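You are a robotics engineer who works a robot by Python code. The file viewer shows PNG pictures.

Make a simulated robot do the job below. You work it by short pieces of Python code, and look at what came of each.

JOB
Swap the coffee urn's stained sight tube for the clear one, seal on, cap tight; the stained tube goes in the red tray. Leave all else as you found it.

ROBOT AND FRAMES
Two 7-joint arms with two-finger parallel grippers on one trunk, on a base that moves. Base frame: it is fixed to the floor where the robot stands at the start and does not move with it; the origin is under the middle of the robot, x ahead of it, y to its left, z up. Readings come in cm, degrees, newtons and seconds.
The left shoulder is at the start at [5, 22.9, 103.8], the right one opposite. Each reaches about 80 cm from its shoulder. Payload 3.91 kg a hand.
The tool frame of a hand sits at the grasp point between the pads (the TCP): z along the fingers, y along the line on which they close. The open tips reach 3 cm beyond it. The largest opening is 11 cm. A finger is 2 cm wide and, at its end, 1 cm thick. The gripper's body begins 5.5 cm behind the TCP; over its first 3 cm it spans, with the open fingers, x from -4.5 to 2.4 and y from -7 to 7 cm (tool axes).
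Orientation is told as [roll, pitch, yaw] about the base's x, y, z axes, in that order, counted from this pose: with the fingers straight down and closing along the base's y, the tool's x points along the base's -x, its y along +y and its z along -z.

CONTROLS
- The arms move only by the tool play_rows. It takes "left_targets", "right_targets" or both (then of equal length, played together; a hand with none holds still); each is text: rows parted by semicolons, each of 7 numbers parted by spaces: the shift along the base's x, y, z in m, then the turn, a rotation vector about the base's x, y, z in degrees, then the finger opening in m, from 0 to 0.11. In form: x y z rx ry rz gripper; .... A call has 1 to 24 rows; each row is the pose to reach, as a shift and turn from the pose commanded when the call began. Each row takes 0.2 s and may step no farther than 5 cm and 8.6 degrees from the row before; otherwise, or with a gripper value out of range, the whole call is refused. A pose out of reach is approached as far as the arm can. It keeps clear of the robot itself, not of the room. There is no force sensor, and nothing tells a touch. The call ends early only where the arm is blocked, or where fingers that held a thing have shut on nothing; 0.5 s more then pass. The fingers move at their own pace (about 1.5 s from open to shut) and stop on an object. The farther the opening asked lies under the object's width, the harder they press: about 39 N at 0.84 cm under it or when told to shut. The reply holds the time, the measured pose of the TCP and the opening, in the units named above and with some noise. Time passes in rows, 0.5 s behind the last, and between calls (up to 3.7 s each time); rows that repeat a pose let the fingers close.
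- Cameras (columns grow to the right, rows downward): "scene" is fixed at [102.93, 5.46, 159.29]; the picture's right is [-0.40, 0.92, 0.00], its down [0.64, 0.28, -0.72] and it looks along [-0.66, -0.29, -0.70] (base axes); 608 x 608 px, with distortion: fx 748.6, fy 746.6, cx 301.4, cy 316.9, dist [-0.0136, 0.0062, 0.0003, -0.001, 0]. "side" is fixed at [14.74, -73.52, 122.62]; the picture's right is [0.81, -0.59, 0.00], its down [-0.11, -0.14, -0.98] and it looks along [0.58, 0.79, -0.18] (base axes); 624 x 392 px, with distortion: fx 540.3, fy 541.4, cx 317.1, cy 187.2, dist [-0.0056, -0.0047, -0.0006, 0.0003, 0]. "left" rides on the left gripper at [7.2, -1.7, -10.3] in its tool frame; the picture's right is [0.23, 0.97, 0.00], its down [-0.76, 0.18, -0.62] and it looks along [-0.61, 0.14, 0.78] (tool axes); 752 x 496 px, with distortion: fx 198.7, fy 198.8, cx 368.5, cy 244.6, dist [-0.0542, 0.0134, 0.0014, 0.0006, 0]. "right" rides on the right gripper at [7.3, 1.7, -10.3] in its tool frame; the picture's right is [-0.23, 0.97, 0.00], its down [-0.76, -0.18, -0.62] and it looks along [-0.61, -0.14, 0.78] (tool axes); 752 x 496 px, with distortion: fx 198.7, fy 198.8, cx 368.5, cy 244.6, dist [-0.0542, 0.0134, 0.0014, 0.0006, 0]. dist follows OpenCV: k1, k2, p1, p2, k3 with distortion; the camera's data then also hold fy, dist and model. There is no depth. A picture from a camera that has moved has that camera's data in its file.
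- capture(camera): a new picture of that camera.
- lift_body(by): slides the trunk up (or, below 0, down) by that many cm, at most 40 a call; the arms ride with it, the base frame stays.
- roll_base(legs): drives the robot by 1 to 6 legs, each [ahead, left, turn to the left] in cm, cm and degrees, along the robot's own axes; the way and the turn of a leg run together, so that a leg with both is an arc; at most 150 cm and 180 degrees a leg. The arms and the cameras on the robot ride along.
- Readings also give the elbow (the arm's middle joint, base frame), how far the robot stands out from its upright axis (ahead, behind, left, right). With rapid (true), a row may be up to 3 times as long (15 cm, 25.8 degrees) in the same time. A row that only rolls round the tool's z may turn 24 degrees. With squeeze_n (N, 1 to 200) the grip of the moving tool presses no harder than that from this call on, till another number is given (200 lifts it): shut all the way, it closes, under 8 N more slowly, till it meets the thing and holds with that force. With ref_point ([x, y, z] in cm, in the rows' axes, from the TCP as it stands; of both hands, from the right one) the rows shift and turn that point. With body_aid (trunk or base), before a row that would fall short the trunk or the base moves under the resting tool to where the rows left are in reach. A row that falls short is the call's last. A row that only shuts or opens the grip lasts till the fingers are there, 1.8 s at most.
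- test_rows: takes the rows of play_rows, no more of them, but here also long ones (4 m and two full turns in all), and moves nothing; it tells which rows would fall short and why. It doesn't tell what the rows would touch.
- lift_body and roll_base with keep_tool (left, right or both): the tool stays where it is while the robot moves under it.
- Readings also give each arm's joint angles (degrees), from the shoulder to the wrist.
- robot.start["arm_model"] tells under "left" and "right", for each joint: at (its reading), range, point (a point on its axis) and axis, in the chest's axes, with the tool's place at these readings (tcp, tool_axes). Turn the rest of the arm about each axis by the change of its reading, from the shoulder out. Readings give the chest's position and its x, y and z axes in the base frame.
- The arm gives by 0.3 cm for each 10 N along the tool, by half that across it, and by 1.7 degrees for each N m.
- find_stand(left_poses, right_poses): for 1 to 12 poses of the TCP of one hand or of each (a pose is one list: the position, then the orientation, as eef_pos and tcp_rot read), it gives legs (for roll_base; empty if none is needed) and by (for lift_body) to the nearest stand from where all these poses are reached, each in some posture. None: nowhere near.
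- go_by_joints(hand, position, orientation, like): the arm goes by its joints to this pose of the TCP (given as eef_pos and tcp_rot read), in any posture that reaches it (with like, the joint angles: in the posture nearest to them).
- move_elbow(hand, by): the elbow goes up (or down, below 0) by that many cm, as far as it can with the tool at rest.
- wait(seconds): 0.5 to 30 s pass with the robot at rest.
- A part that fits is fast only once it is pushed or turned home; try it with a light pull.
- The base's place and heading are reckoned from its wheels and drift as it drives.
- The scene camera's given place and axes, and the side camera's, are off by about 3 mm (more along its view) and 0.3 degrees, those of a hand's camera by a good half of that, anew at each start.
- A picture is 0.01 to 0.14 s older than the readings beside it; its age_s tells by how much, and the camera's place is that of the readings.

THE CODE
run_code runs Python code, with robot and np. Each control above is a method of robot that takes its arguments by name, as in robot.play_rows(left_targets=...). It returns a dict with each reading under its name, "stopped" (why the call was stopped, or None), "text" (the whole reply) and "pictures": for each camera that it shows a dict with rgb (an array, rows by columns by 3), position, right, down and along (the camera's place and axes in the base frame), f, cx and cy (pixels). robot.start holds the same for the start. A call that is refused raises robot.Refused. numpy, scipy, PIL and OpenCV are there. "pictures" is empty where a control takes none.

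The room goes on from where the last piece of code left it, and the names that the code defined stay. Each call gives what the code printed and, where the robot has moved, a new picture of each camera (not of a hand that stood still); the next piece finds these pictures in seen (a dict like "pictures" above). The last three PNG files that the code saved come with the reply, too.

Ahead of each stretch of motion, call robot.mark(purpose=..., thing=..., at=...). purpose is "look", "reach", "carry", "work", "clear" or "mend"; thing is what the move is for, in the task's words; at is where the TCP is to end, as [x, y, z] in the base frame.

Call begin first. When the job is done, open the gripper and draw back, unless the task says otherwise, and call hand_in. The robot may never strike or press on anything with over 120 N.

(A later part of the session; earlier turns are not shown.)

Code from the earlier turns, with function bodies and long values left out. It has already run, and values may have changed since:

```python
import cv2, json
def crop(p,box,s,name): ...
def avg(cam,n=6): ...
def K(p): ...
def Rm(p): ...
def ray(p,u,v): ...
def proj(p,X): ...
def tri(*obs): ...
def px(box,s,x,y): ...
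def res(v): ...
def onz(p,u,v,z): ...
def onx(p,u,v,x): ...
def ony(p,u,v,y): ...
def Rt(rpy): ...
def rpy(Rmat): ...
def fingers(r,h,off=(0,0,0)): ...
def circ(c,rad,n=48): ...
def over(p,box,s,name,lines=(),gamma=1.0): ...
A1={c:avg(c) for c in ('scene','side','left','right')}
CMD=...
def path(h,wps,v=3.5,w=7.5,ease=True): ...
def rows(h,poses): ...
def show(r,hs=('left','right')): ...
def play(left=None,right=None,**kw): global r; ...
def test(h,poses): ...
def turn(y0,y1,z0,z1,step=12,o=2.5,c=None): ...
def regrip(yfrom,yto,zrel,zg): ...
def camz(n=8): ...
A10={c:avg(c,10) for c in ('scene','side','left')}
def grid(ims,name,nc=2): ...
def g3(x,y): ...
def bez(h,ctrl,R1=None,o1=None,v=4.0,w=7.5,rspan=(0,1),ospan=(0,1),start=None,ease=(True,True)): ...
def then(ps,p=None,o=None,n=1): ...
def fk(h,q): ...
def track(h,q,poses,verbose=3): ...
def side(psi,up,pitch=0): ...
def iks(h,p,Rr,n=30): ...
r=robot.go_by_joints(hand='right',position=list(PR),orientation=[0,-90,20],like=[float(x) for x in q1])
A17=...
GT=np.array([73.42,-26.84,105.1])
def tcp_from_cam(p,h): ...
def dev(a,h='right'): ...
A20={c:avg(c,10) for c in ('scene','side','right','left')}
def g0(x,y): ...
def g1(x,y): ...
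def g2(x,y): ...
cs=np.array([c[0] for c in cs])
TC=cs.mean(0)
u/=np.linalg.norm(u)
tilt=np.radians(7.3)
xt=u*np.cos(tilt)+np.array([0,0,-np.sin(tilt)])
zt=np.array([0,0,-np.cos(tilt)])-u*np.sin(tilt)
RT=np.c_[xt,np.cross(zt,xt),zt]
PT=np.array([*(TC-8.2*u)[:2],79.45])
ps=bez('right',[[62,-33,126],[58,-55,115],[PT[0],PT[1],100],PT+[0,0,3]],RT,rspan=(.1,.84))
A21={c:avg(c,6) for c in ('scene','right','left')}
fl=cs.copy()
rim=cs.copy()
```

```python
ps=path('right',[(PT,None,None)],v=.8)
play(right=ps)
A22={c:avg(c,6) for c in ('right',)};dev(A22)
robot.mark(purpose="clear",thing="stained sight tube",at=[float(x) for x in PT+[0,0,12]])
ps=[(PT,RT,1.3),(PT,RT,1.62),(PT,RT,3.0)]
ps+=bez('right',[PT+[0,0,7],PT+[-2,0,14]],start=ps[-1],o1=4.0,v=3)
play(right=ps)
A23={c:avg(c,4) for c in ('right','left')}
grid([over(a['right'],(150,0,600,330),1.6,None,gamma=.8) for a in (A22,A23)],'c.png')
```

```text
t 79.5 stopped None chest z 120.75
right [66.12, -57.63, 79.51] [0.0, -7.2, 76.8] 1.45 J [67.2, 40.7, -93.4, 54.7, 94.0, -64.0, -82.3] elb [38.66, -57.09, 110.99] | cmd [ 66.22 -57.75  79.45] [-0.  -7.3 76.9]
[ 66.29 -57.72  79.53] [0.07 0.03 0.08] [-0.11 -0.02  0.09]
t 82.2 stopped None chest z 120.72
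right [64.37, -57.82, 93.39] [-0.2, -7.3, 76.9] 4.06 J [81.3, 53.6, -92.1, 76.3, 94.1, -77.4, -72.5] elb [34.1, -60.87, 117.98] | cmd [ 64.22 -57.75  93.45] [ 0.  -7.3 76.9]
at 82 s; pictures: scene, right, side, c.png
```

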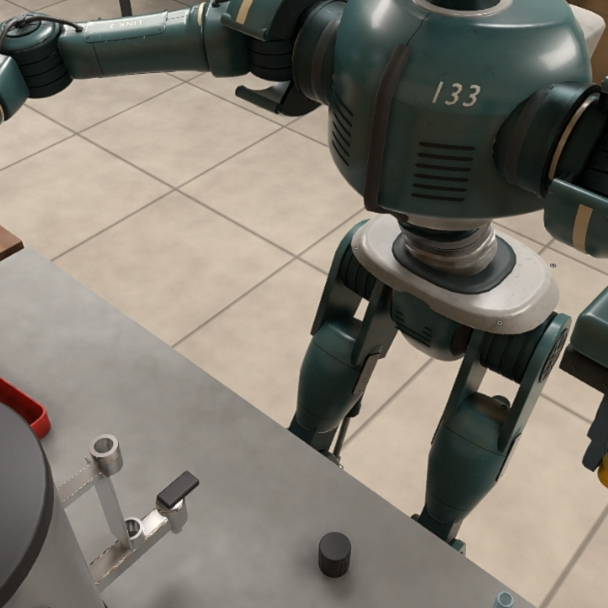

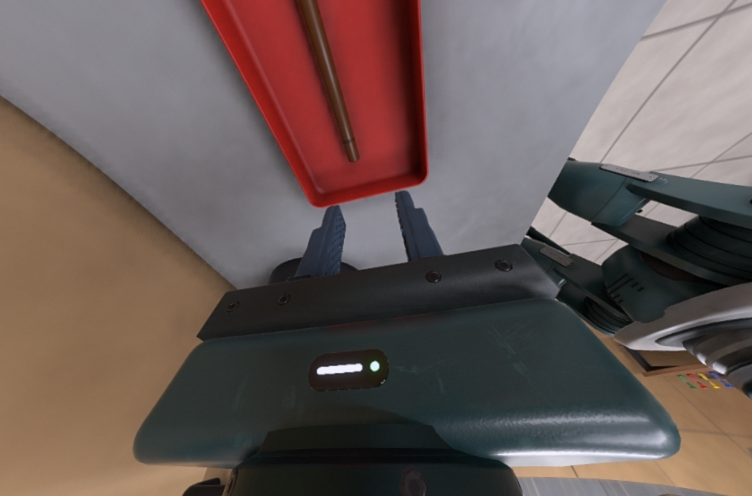

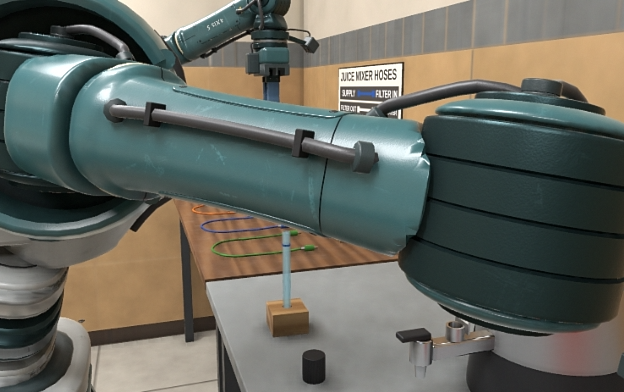

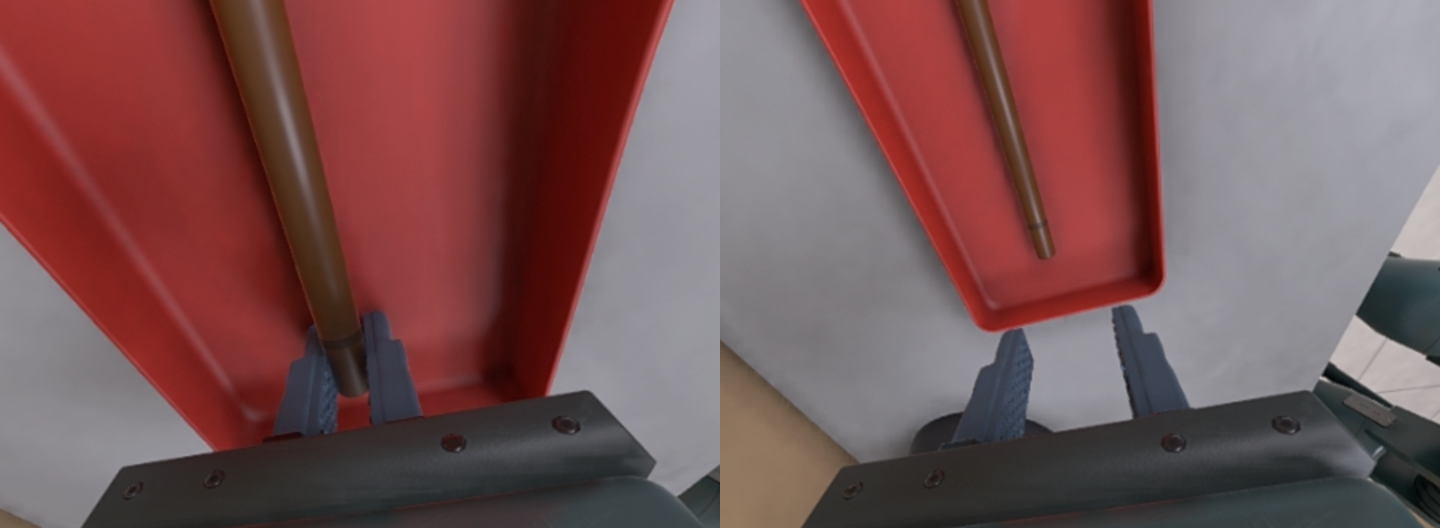

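```python
RC=side(50,False);d50=RC[:,2];GC=np.array([68.8,10.1,94.75])
ps=bez('right',[[58,-45,104],[53,-18,101],GC-12*d50+[0,0,.5],GC-4.5*d50],RC,rspan=(0,.75),v=4.3)
track('right',r['right_joint angles'],ps,2)
def handpts(p,Rr): return np.array([p+Rr@np.array(q) for q in [(0,3,3),(0,-3,3),(2.4,5.5,-5.5),(2.4,-5.5,-5.5),(-2.4,5.5,-5.5),(-2.4,-5.5,-5.5),(-4.5,0,-6),(10.5,2,-12),(7.3,1.7,-10)]])
obs=np.array([[64.5,-24.9,89.5],[65.2,-23,89.5],[69,-25.3,89.5],[73.3,-26.7,103],[73.3,-26.7,96],[62,-8,80.5]])
print(np.round([np.linalg.norm(handpts(p[0],p[1])[:,None]-obs,axis=2).min() for p in ps]))
test('right',ps+[(GC,RC,3)])
```

```text
0 [ 64. -57.  94.] [ 80.  56. -90.  80.  95. -78. -71.] elb [ 33. -61. 118.] err 0.0
2 [ 61. -51.  97.] [ 77.  63. -83.  95. 101. -73. -62.] elb [ 29. -63. 117.] err 0.0
4 [ 59. -43.  99.] [ 71.  68. -78. 111. 105. -60. -52.] elb [ 26. -63. 117.] err 0.0
6 [ 58. -34. 100.] [ 63.  68. -76. 123. 101. -42. -41.] elb [ 26. -63. 115.] err 0.0
8 [ 58. -26. 100.] [ 55.  61. -77. 130.  78. -24. -20.] elb [ 28. -61. 111.] err 0.0
10 [ 58. -17.  99.] [ 35.  45. -69. 128.  39. -19.   7.] elb [ 29. -56. 102.] err 0.0
12 [59. -9. 98.] [ 17.  25. -63. 118.  21. -12.   6.] elb [ 28. -46.  93.] err 0.0
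14 [62. -1. 96.] [ 16.   9. -65. 105.  15. -13.   4.] elb [ 30. -38.  91.] err 0.0
16 [65.  5. 95.] [ 18.  -4. -66.  89.  13. -10.   3.] elb [ 33. -32.  92.] err 0.0
17 [66.  7. 95.] [ 19.  -6. -66.  85.  13.  -9.   3.] elb [ 34. -31.  92.] err 0.0
[28. 27. 25. 21. 18. 15. 13. 10. 10. 10. 10. 10. 10. 12. 11.  9.  9.  9.]
every row is in reach
at 82 s; pictures: scene, side
```

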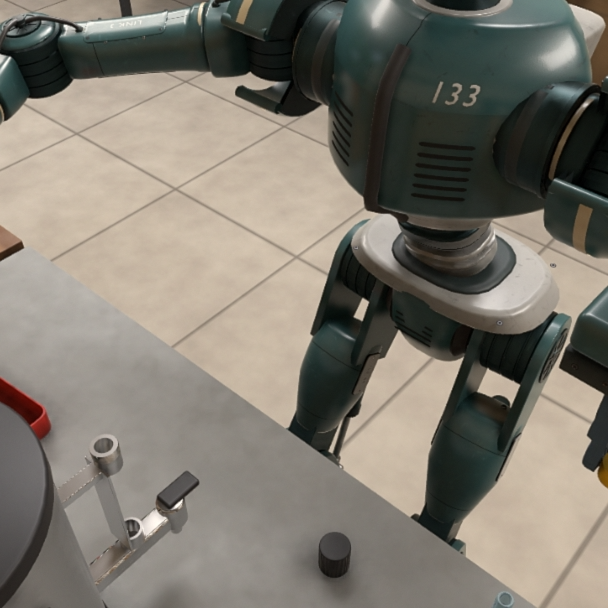

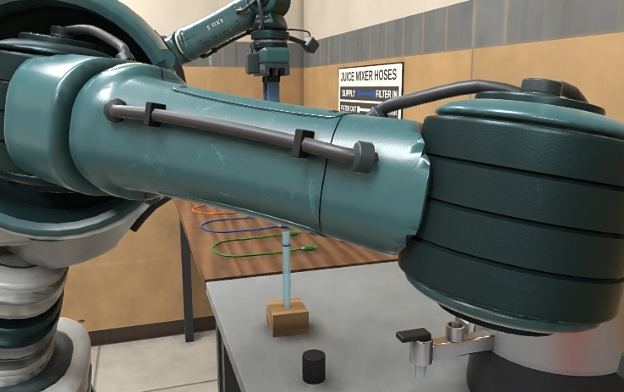

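```python
AE={c:avg(c,10) for c in ('scene',)}
robot.mark(purpose="reach",thing="clear sight tube",at=[float(x) for x in GC])
play(right=ps)
A24={c:avg(c,10) for c in ('scene','side','right','left')};r24=r;dev(A24)
def tl(a,h,pts):
    P_,R_=tcp_from_cam(a[h],h);return [P_+R_@np.array(q) for q in pts]
def tcirc(a,x,z,rad,h='right',y=0):
    th=np.linspace(0,2*np.pi,40);return tl(a,h,np.c_[th*0+x,y+rad*np.cos(th),z+rad*np.sin(th)])
grid([over(a['right'],(270,0,450,260),4,None,[tcirc(a,x,4.5,.75) for x in (-1,1.5,5,9,12)],gamma=.8) for a in (A17,A24)],'c.png')
over(A24['left'],(330,80,480,200),7,'b.png',fingers(r,'right')+[circ([68.8,10.1,95.75],.75),circ([68.8,10.1,80.6],.9)])
over(A24['scene'],(430,508,560,608),7,'a.png',fingers(r,'right')+[circ([68.65,10.15,95.9],.75)])
```

```text
t 86.9 stopped None chest z 120.73
right [66.04, 6.83, 94.47] [-172.0, -89.9, -137.9] 4.06 J [21.2, -5.7, -68.3, 84.8, 0.7, -8.0, 16.9] elb [35.23, -31.45, 92.54] | cmd [65.91  6.65 94.75] [ 50. -90.   0.]
[66.07  6.78 94.67] [ 0.16  0.13 -0.08] [-0.04 -0.15  0.15]
at 87 s; pictures: scene, right, side, c.png, b.png, a.png
```

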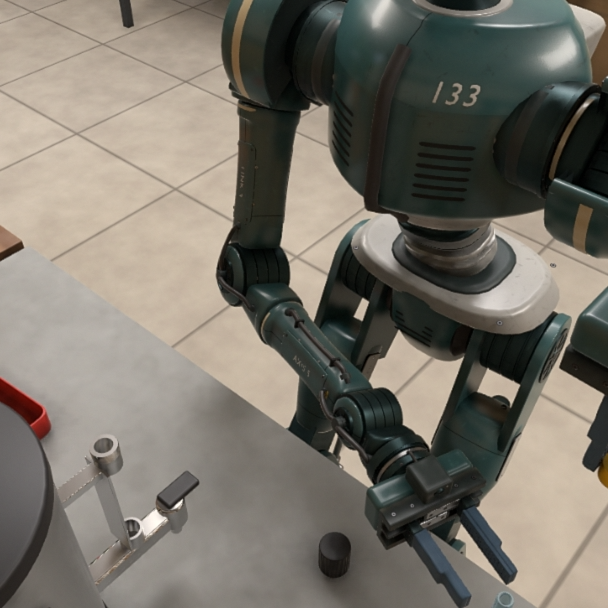

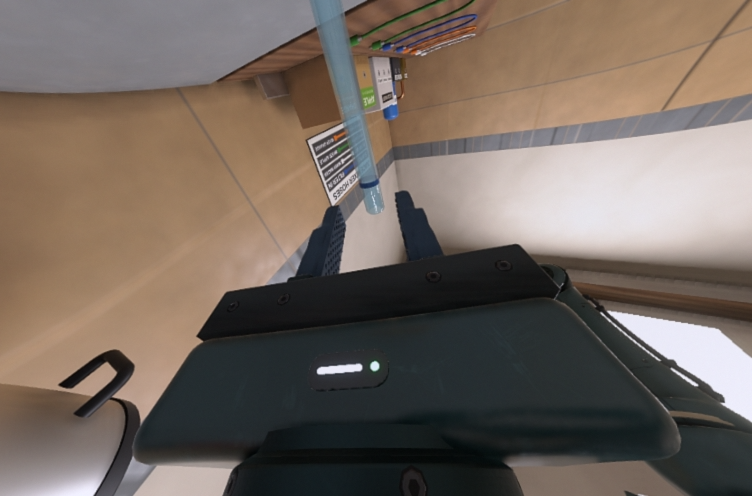

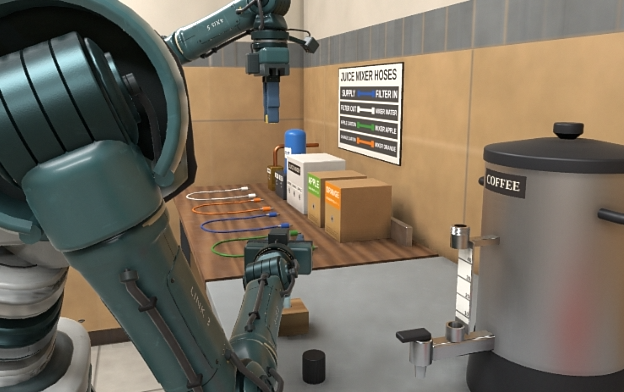

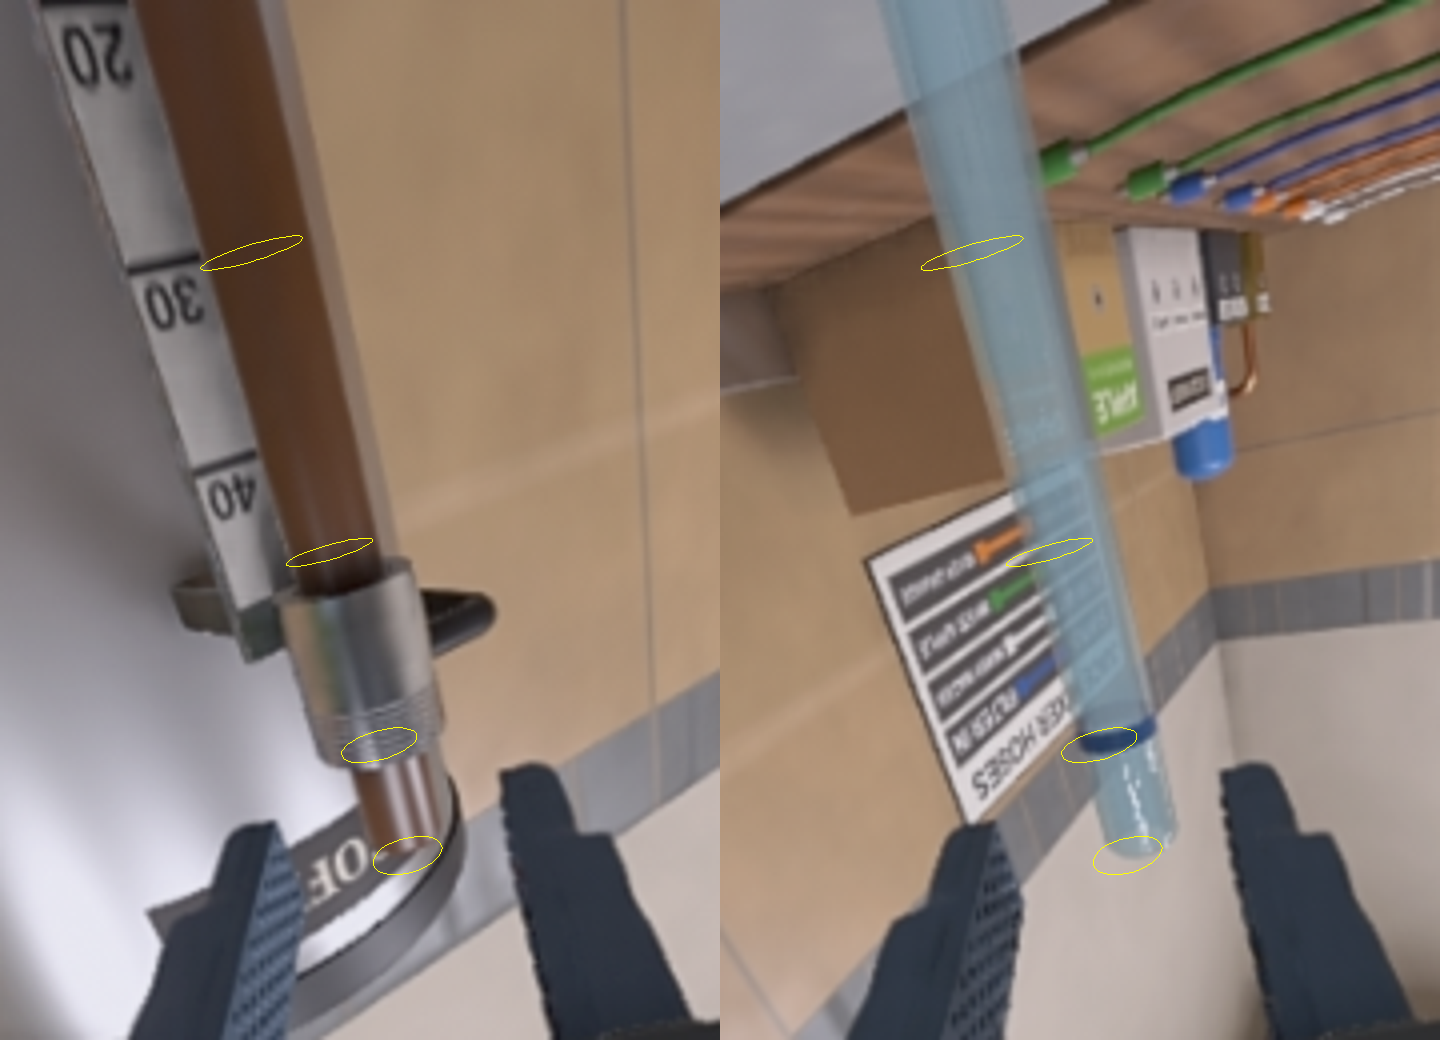

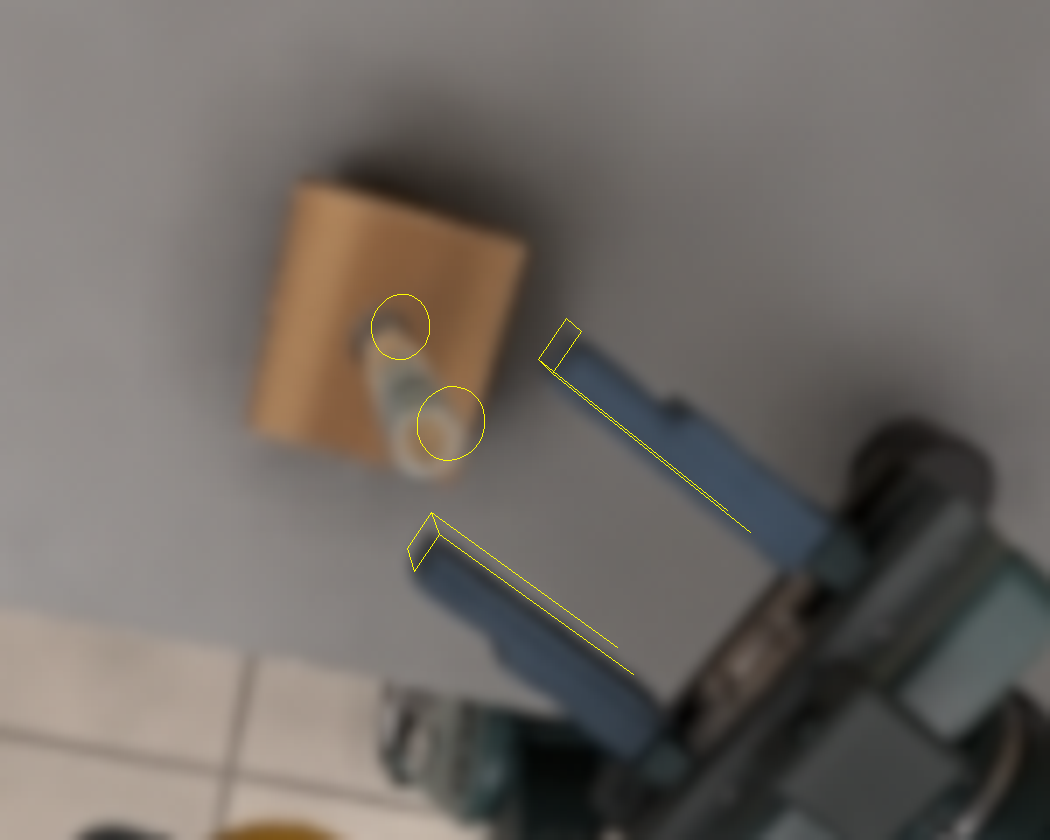

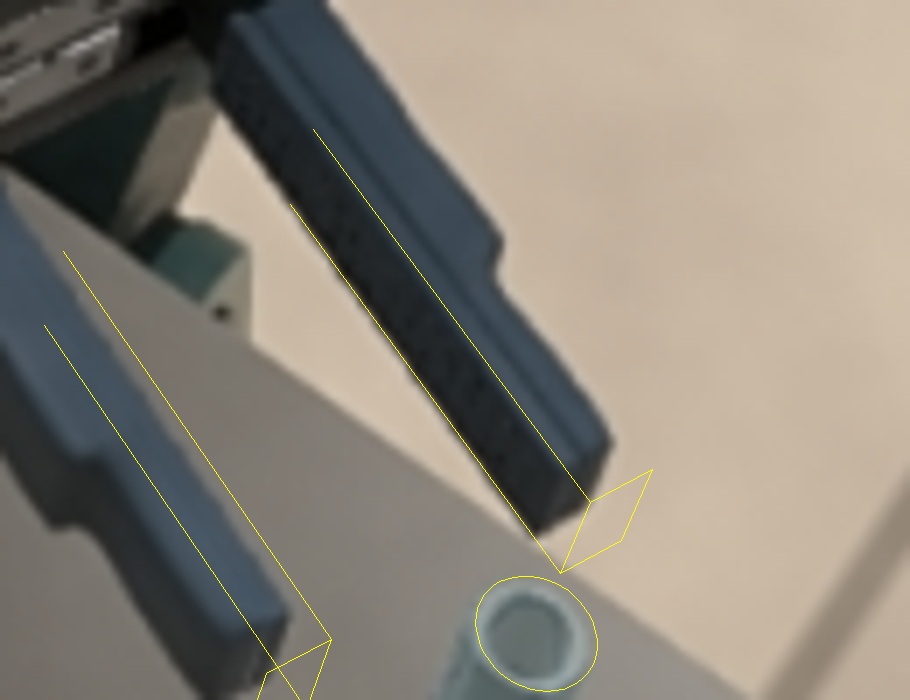

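```python
GC=CMD['right'][0]+4.25*d50+0.43*RC[:,1]
ps=path('right',[(GC,None,3.2)],v=1.6)
ps=then(ps,o=0.5)
play(right=ps,squeeze_n=22)
A25={c:avg(c,10) for c in ('scene','right','left')};r25=r;dev(A25)
grid([over(a['right'],(270,0,450,270),4,None,[tcirc(a,x,0,.75) for x in (-1,1.5,5,9)],gamma=.8) for a in (A20,A25)],'c.png')
over(A25['left'],(330,80,480,200),7,'b.png',fingers(r,'right'))
```

```text
t 90.6 stopped None chest z 120.77
right [68.37, 10.16, 94.71] [-114.6, -89.7, 164.8] 1.49 J [28.1, -12.0, -73.3, 74.0, -38.0, -7.1, 61.1] elb [38.65, -28.88, 94.54] | cmd [68.31 10.18 94.75] [ 50. -90.   0.]
[68.27 10.22 94.58] [-0.04  0.03 -0.17] [ 0.   -0.18  0.14]
at 91 s; pictures: scene, right, side, c.png, b.png
```

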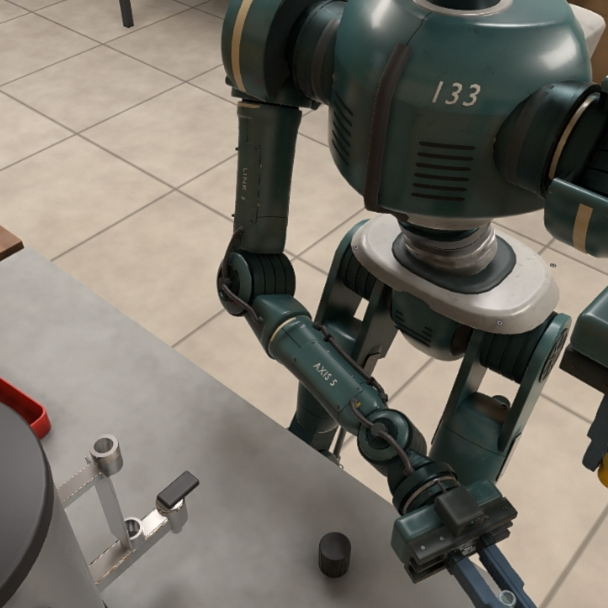

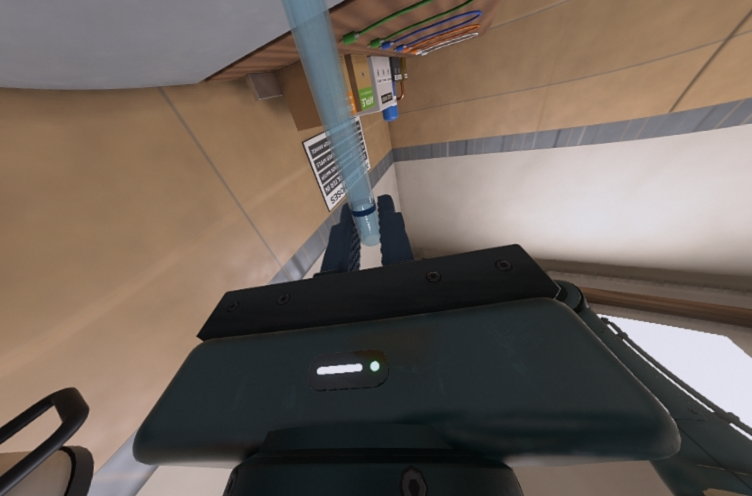

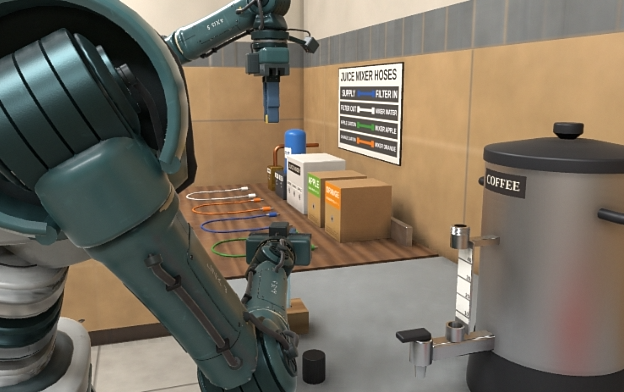

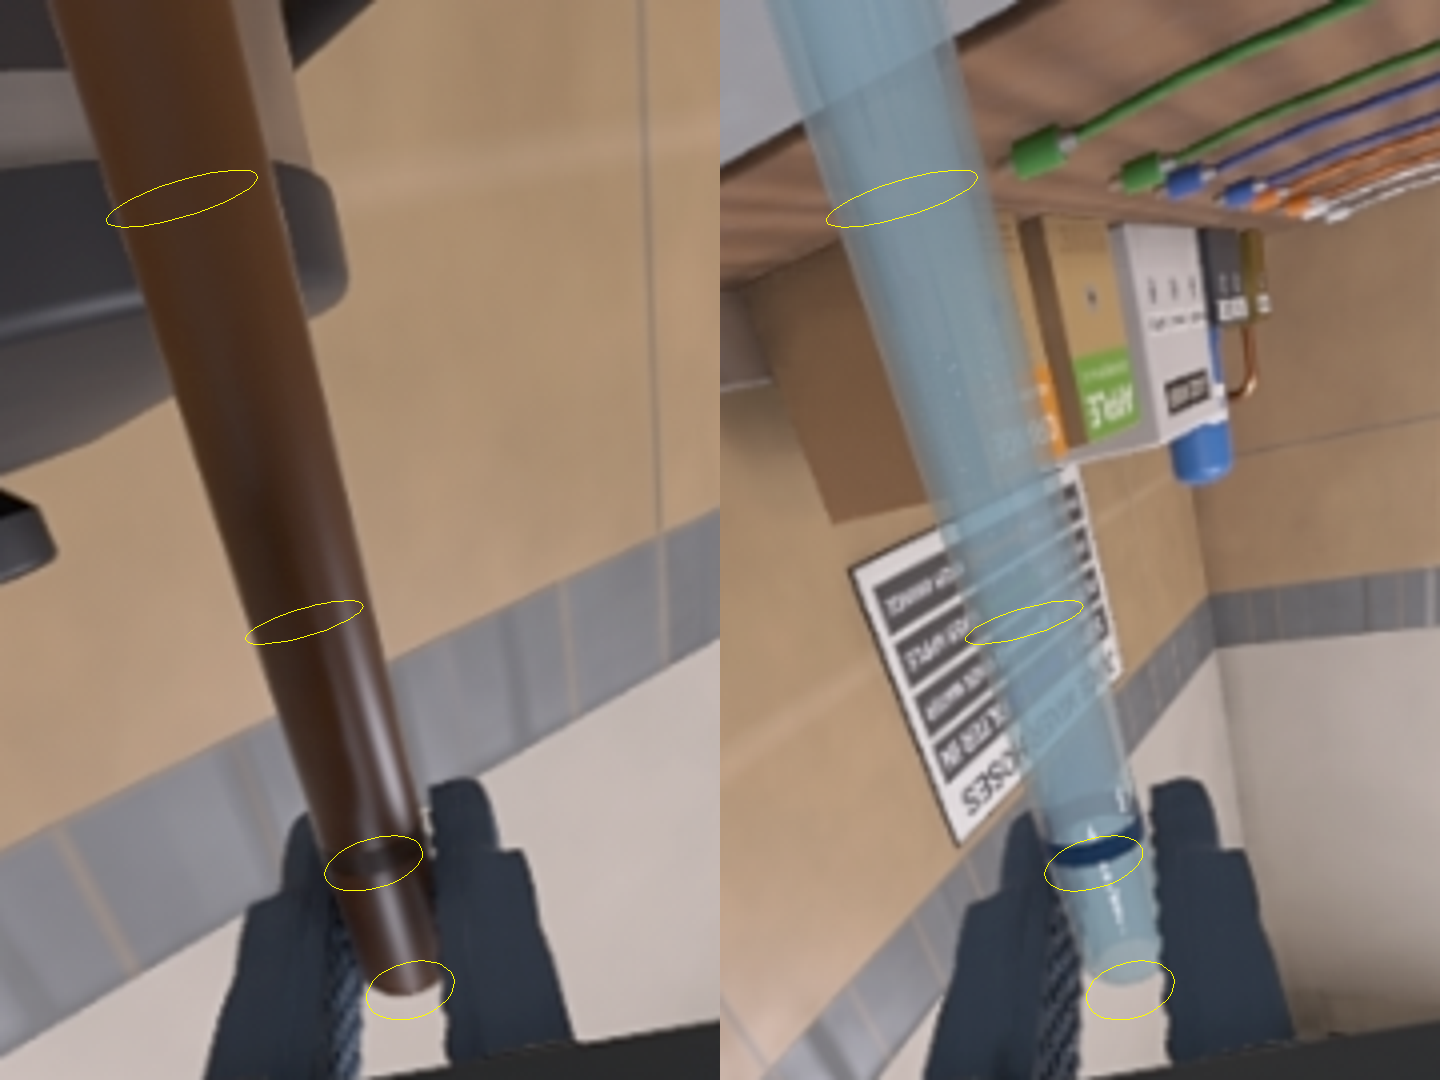

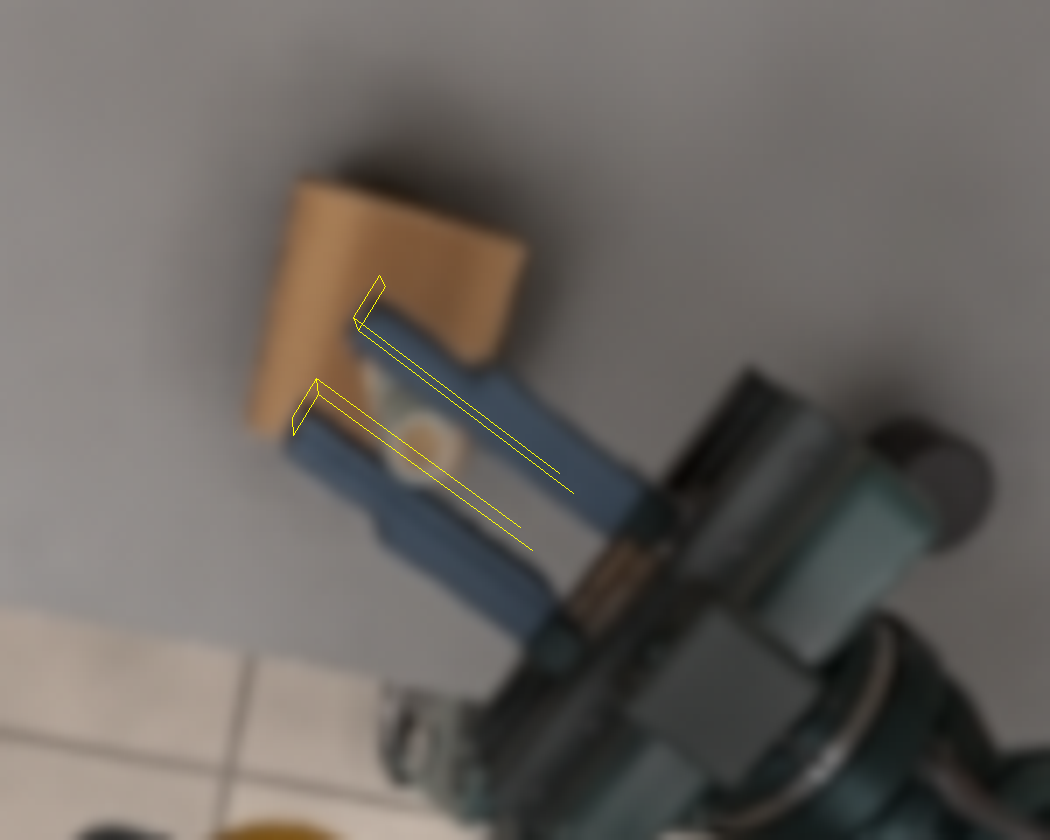

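```python
robot.mark(purpose="carry",thing="clear sight tube",at=[GT[0],GT[1],105.2])
ps=path('right',[(GC+[0,0,5],None,None)],v=1.2,ease=False)
ps+=bez('right',[GC+[0,-1,14],[63,-14,122],[69,-26,125],[GT[0],GT[1],123.0]],side(20,False),start=ps[-1],rspan=(.1,.9),v=3.6)
print(np.round([p[0]+17.9*p[1][:,0] for p in ps],1))
test('right',ps)
play(right=ps)
A26={c:avg(c,10) for c in ('scene','side','right','left')};r26=r;dev(A26)
grid([over(a['right'],(270,0,450,270),4,None,[tcirc(a,x,0,.75) for x in (-1,1.5,5,9)],gamma=.8) for a in (A20,A26)],'c.png')
grid([over(a['scene'],(0,240,140,480),5,None,gamma=.8) for a in (A20,A26)],'a.png')
over(A26['side'],(425,165,495,265),10,'b.png',gamma=.8)
```

```text
[[ 68.3  10.2  77.8]
 [ 68.3  10.2  78.8]
 [ 68.3  10.2  79.8]
 [ 68.3  10.2  80.8]
 [ 68.3  10.2  81.8]
 [ 68.3   9.9  83. ]
 [ 68.1   8.9  85.2]
 [ 67.8   6.8  87.8]
 [ 67.4   4.4  90.2]
 [ 67.1   1.8  92.4]
 [ 66.9  -0.9  94.4]
 [ 66.7  -3.7  96.3]
 [ 66.7  -6.6  98.1]
 [ 66.8  -9.6  99.7]
 [ 67.  -12.6 101.3]
 [ 67.4 -15.7 102.7]
 [ 68.  -18.8 103.9]
 [ 69.1 -21.9 105. ]
 [ 70.7 -24.8 105.6]
 [ 72.4 -26.4 105.5]
 [ 73.4 -26.8 105.1]]
every row is in reach
t 95.4 stopped None chest z 120.7
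right [73.58, -26.93, 123.09] [-143.3, -89.8, 163.4] 1.48 J [66.9, 37.4, -58.9, 121.3, 17.2, -45.1, 56.4] elb [39.84, -56.38, 111.45] | cmd [ 73.42 -26.84 123.  ] [ 20. -90.   0.]
[ 73.47 -26.91 123.06] [ 0.05 -0.07  0.06] [-0.05 -0.02 -0.01]
at 95 s; pictures: scene, right, side, c.png, a.png, b.png
```

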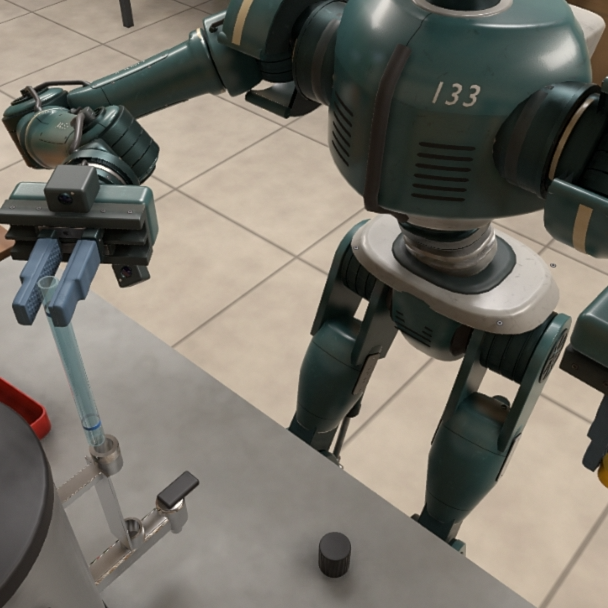

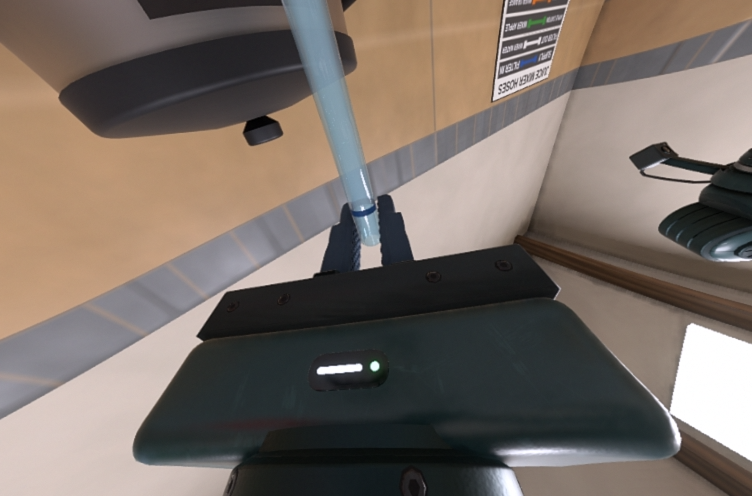

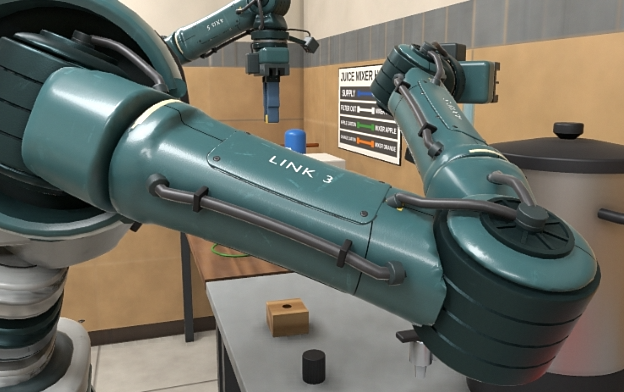

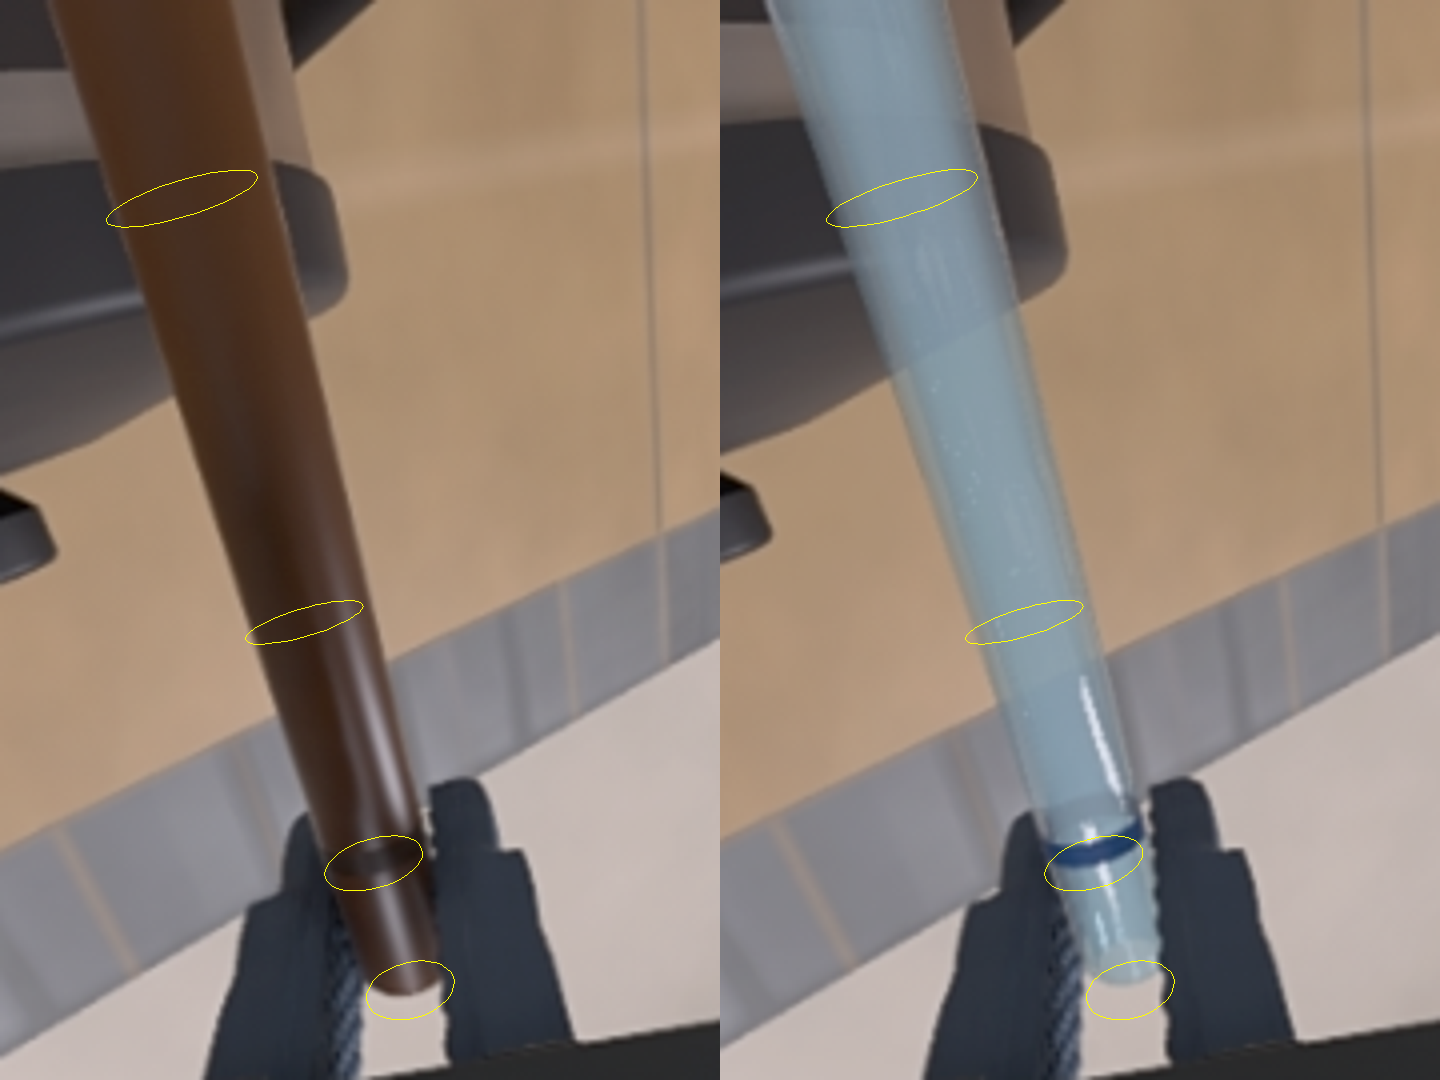

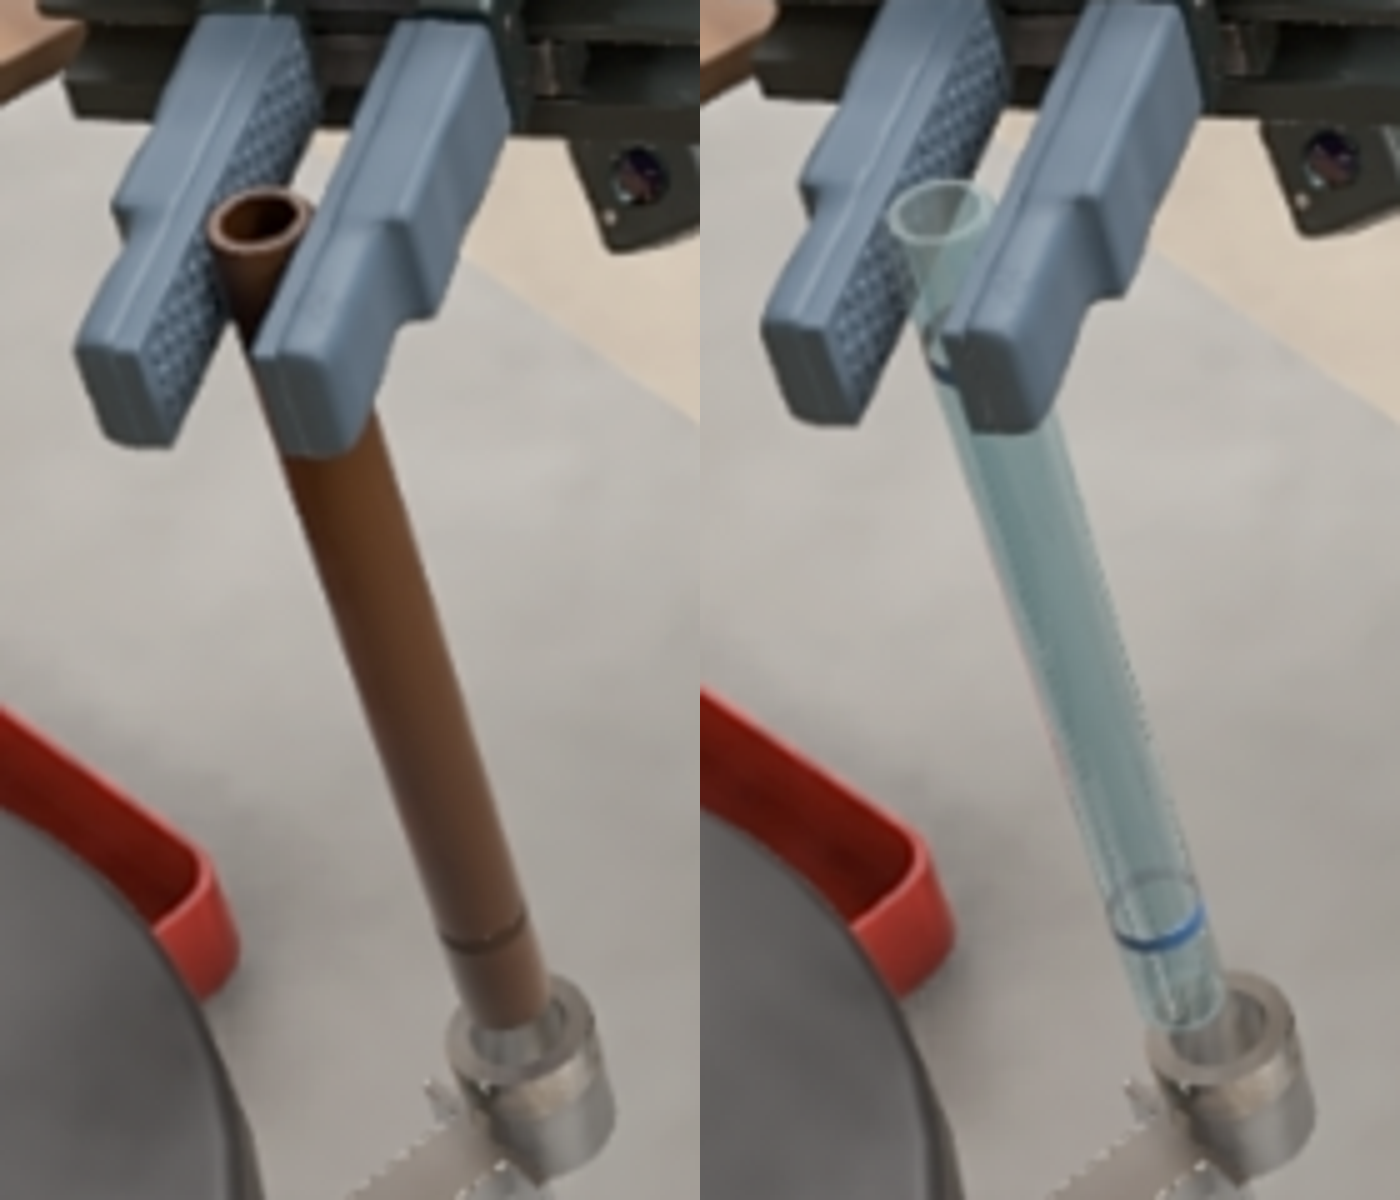

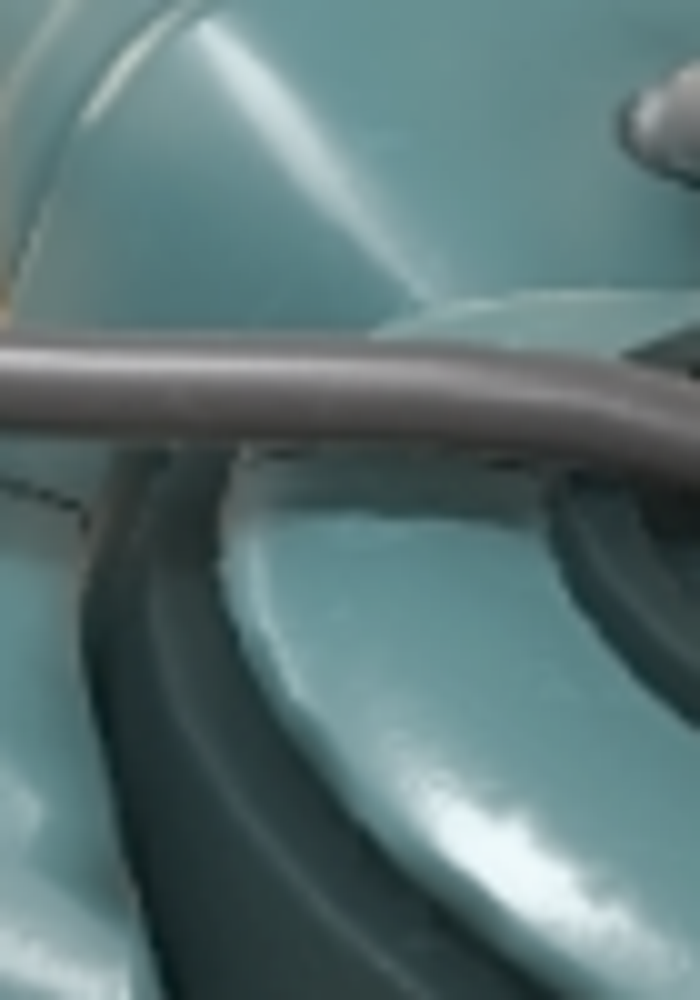

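```python
bx=(78,408,128,468)
grid([over(a['scene'],bx,11,None,gamma=.8) for a in (AE,A20,A26)],'a.png',3)
# hand shift between reference and now, by the housing in the scene picture
def shift(a,b,box,m=8):
    ga=cv2.cvtColor(a['rgb'],cv2.COLOR_RGB2GRAY).astype(np.float32);gb=cv2.cvtColor(b['rgb'],cv2.COLOR_RGB2GRAY).astype(np.float32)
    s=10;t=cv2.resize(ga[box[1]:box[3],box[0]:box[2]],None,fx=s,fy=s,interpolation=cv2.INTER_CUBIC)
    w=cv2.resize(gb[box[1]-m:box[3]+m,box[0]-m:box[2]+m],None,fx=s,fy=s,interpolation=cv2.INTER_CUBIC)
    c=cv2.matchTemplate(w,t,cv2.TM_CCOEFF_NORMED);_,mx,_,l=cv2.minMaxLoc(c);return np.array(l)/s-m,round(mx,3)
print('finger shift',shift(A20['scene'],A26['scene'],(12,295,36,332)),shift(A20['scene'],A26['scene'],(66,250,104,305)))
print('urn in right cam: knob',shift(A20['right'],A26['right'],(240,128,290,158),12),'rim',shift(A20['right'],A26['right'],(66,95,130,150),16))
grid([over(a['scene'],(30,265,75,305),14,None,gamma=.8) for a in (A20,A26)]+[over(a['right'],(340,195,395,255),10,None,gamma=.6) for a in (A20,A26)],'b.png')
```

```text
finger shift (array([-2.8, -4.5]), 0.997) (array([-2. , -4.1]), 0.996)
urn in right cam: knob (array([-1.5, -4.8]), 0.997) rim (array([-7.1, -7.8]), 0.977)
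at 95 s; pictures: a.png, b.png
```

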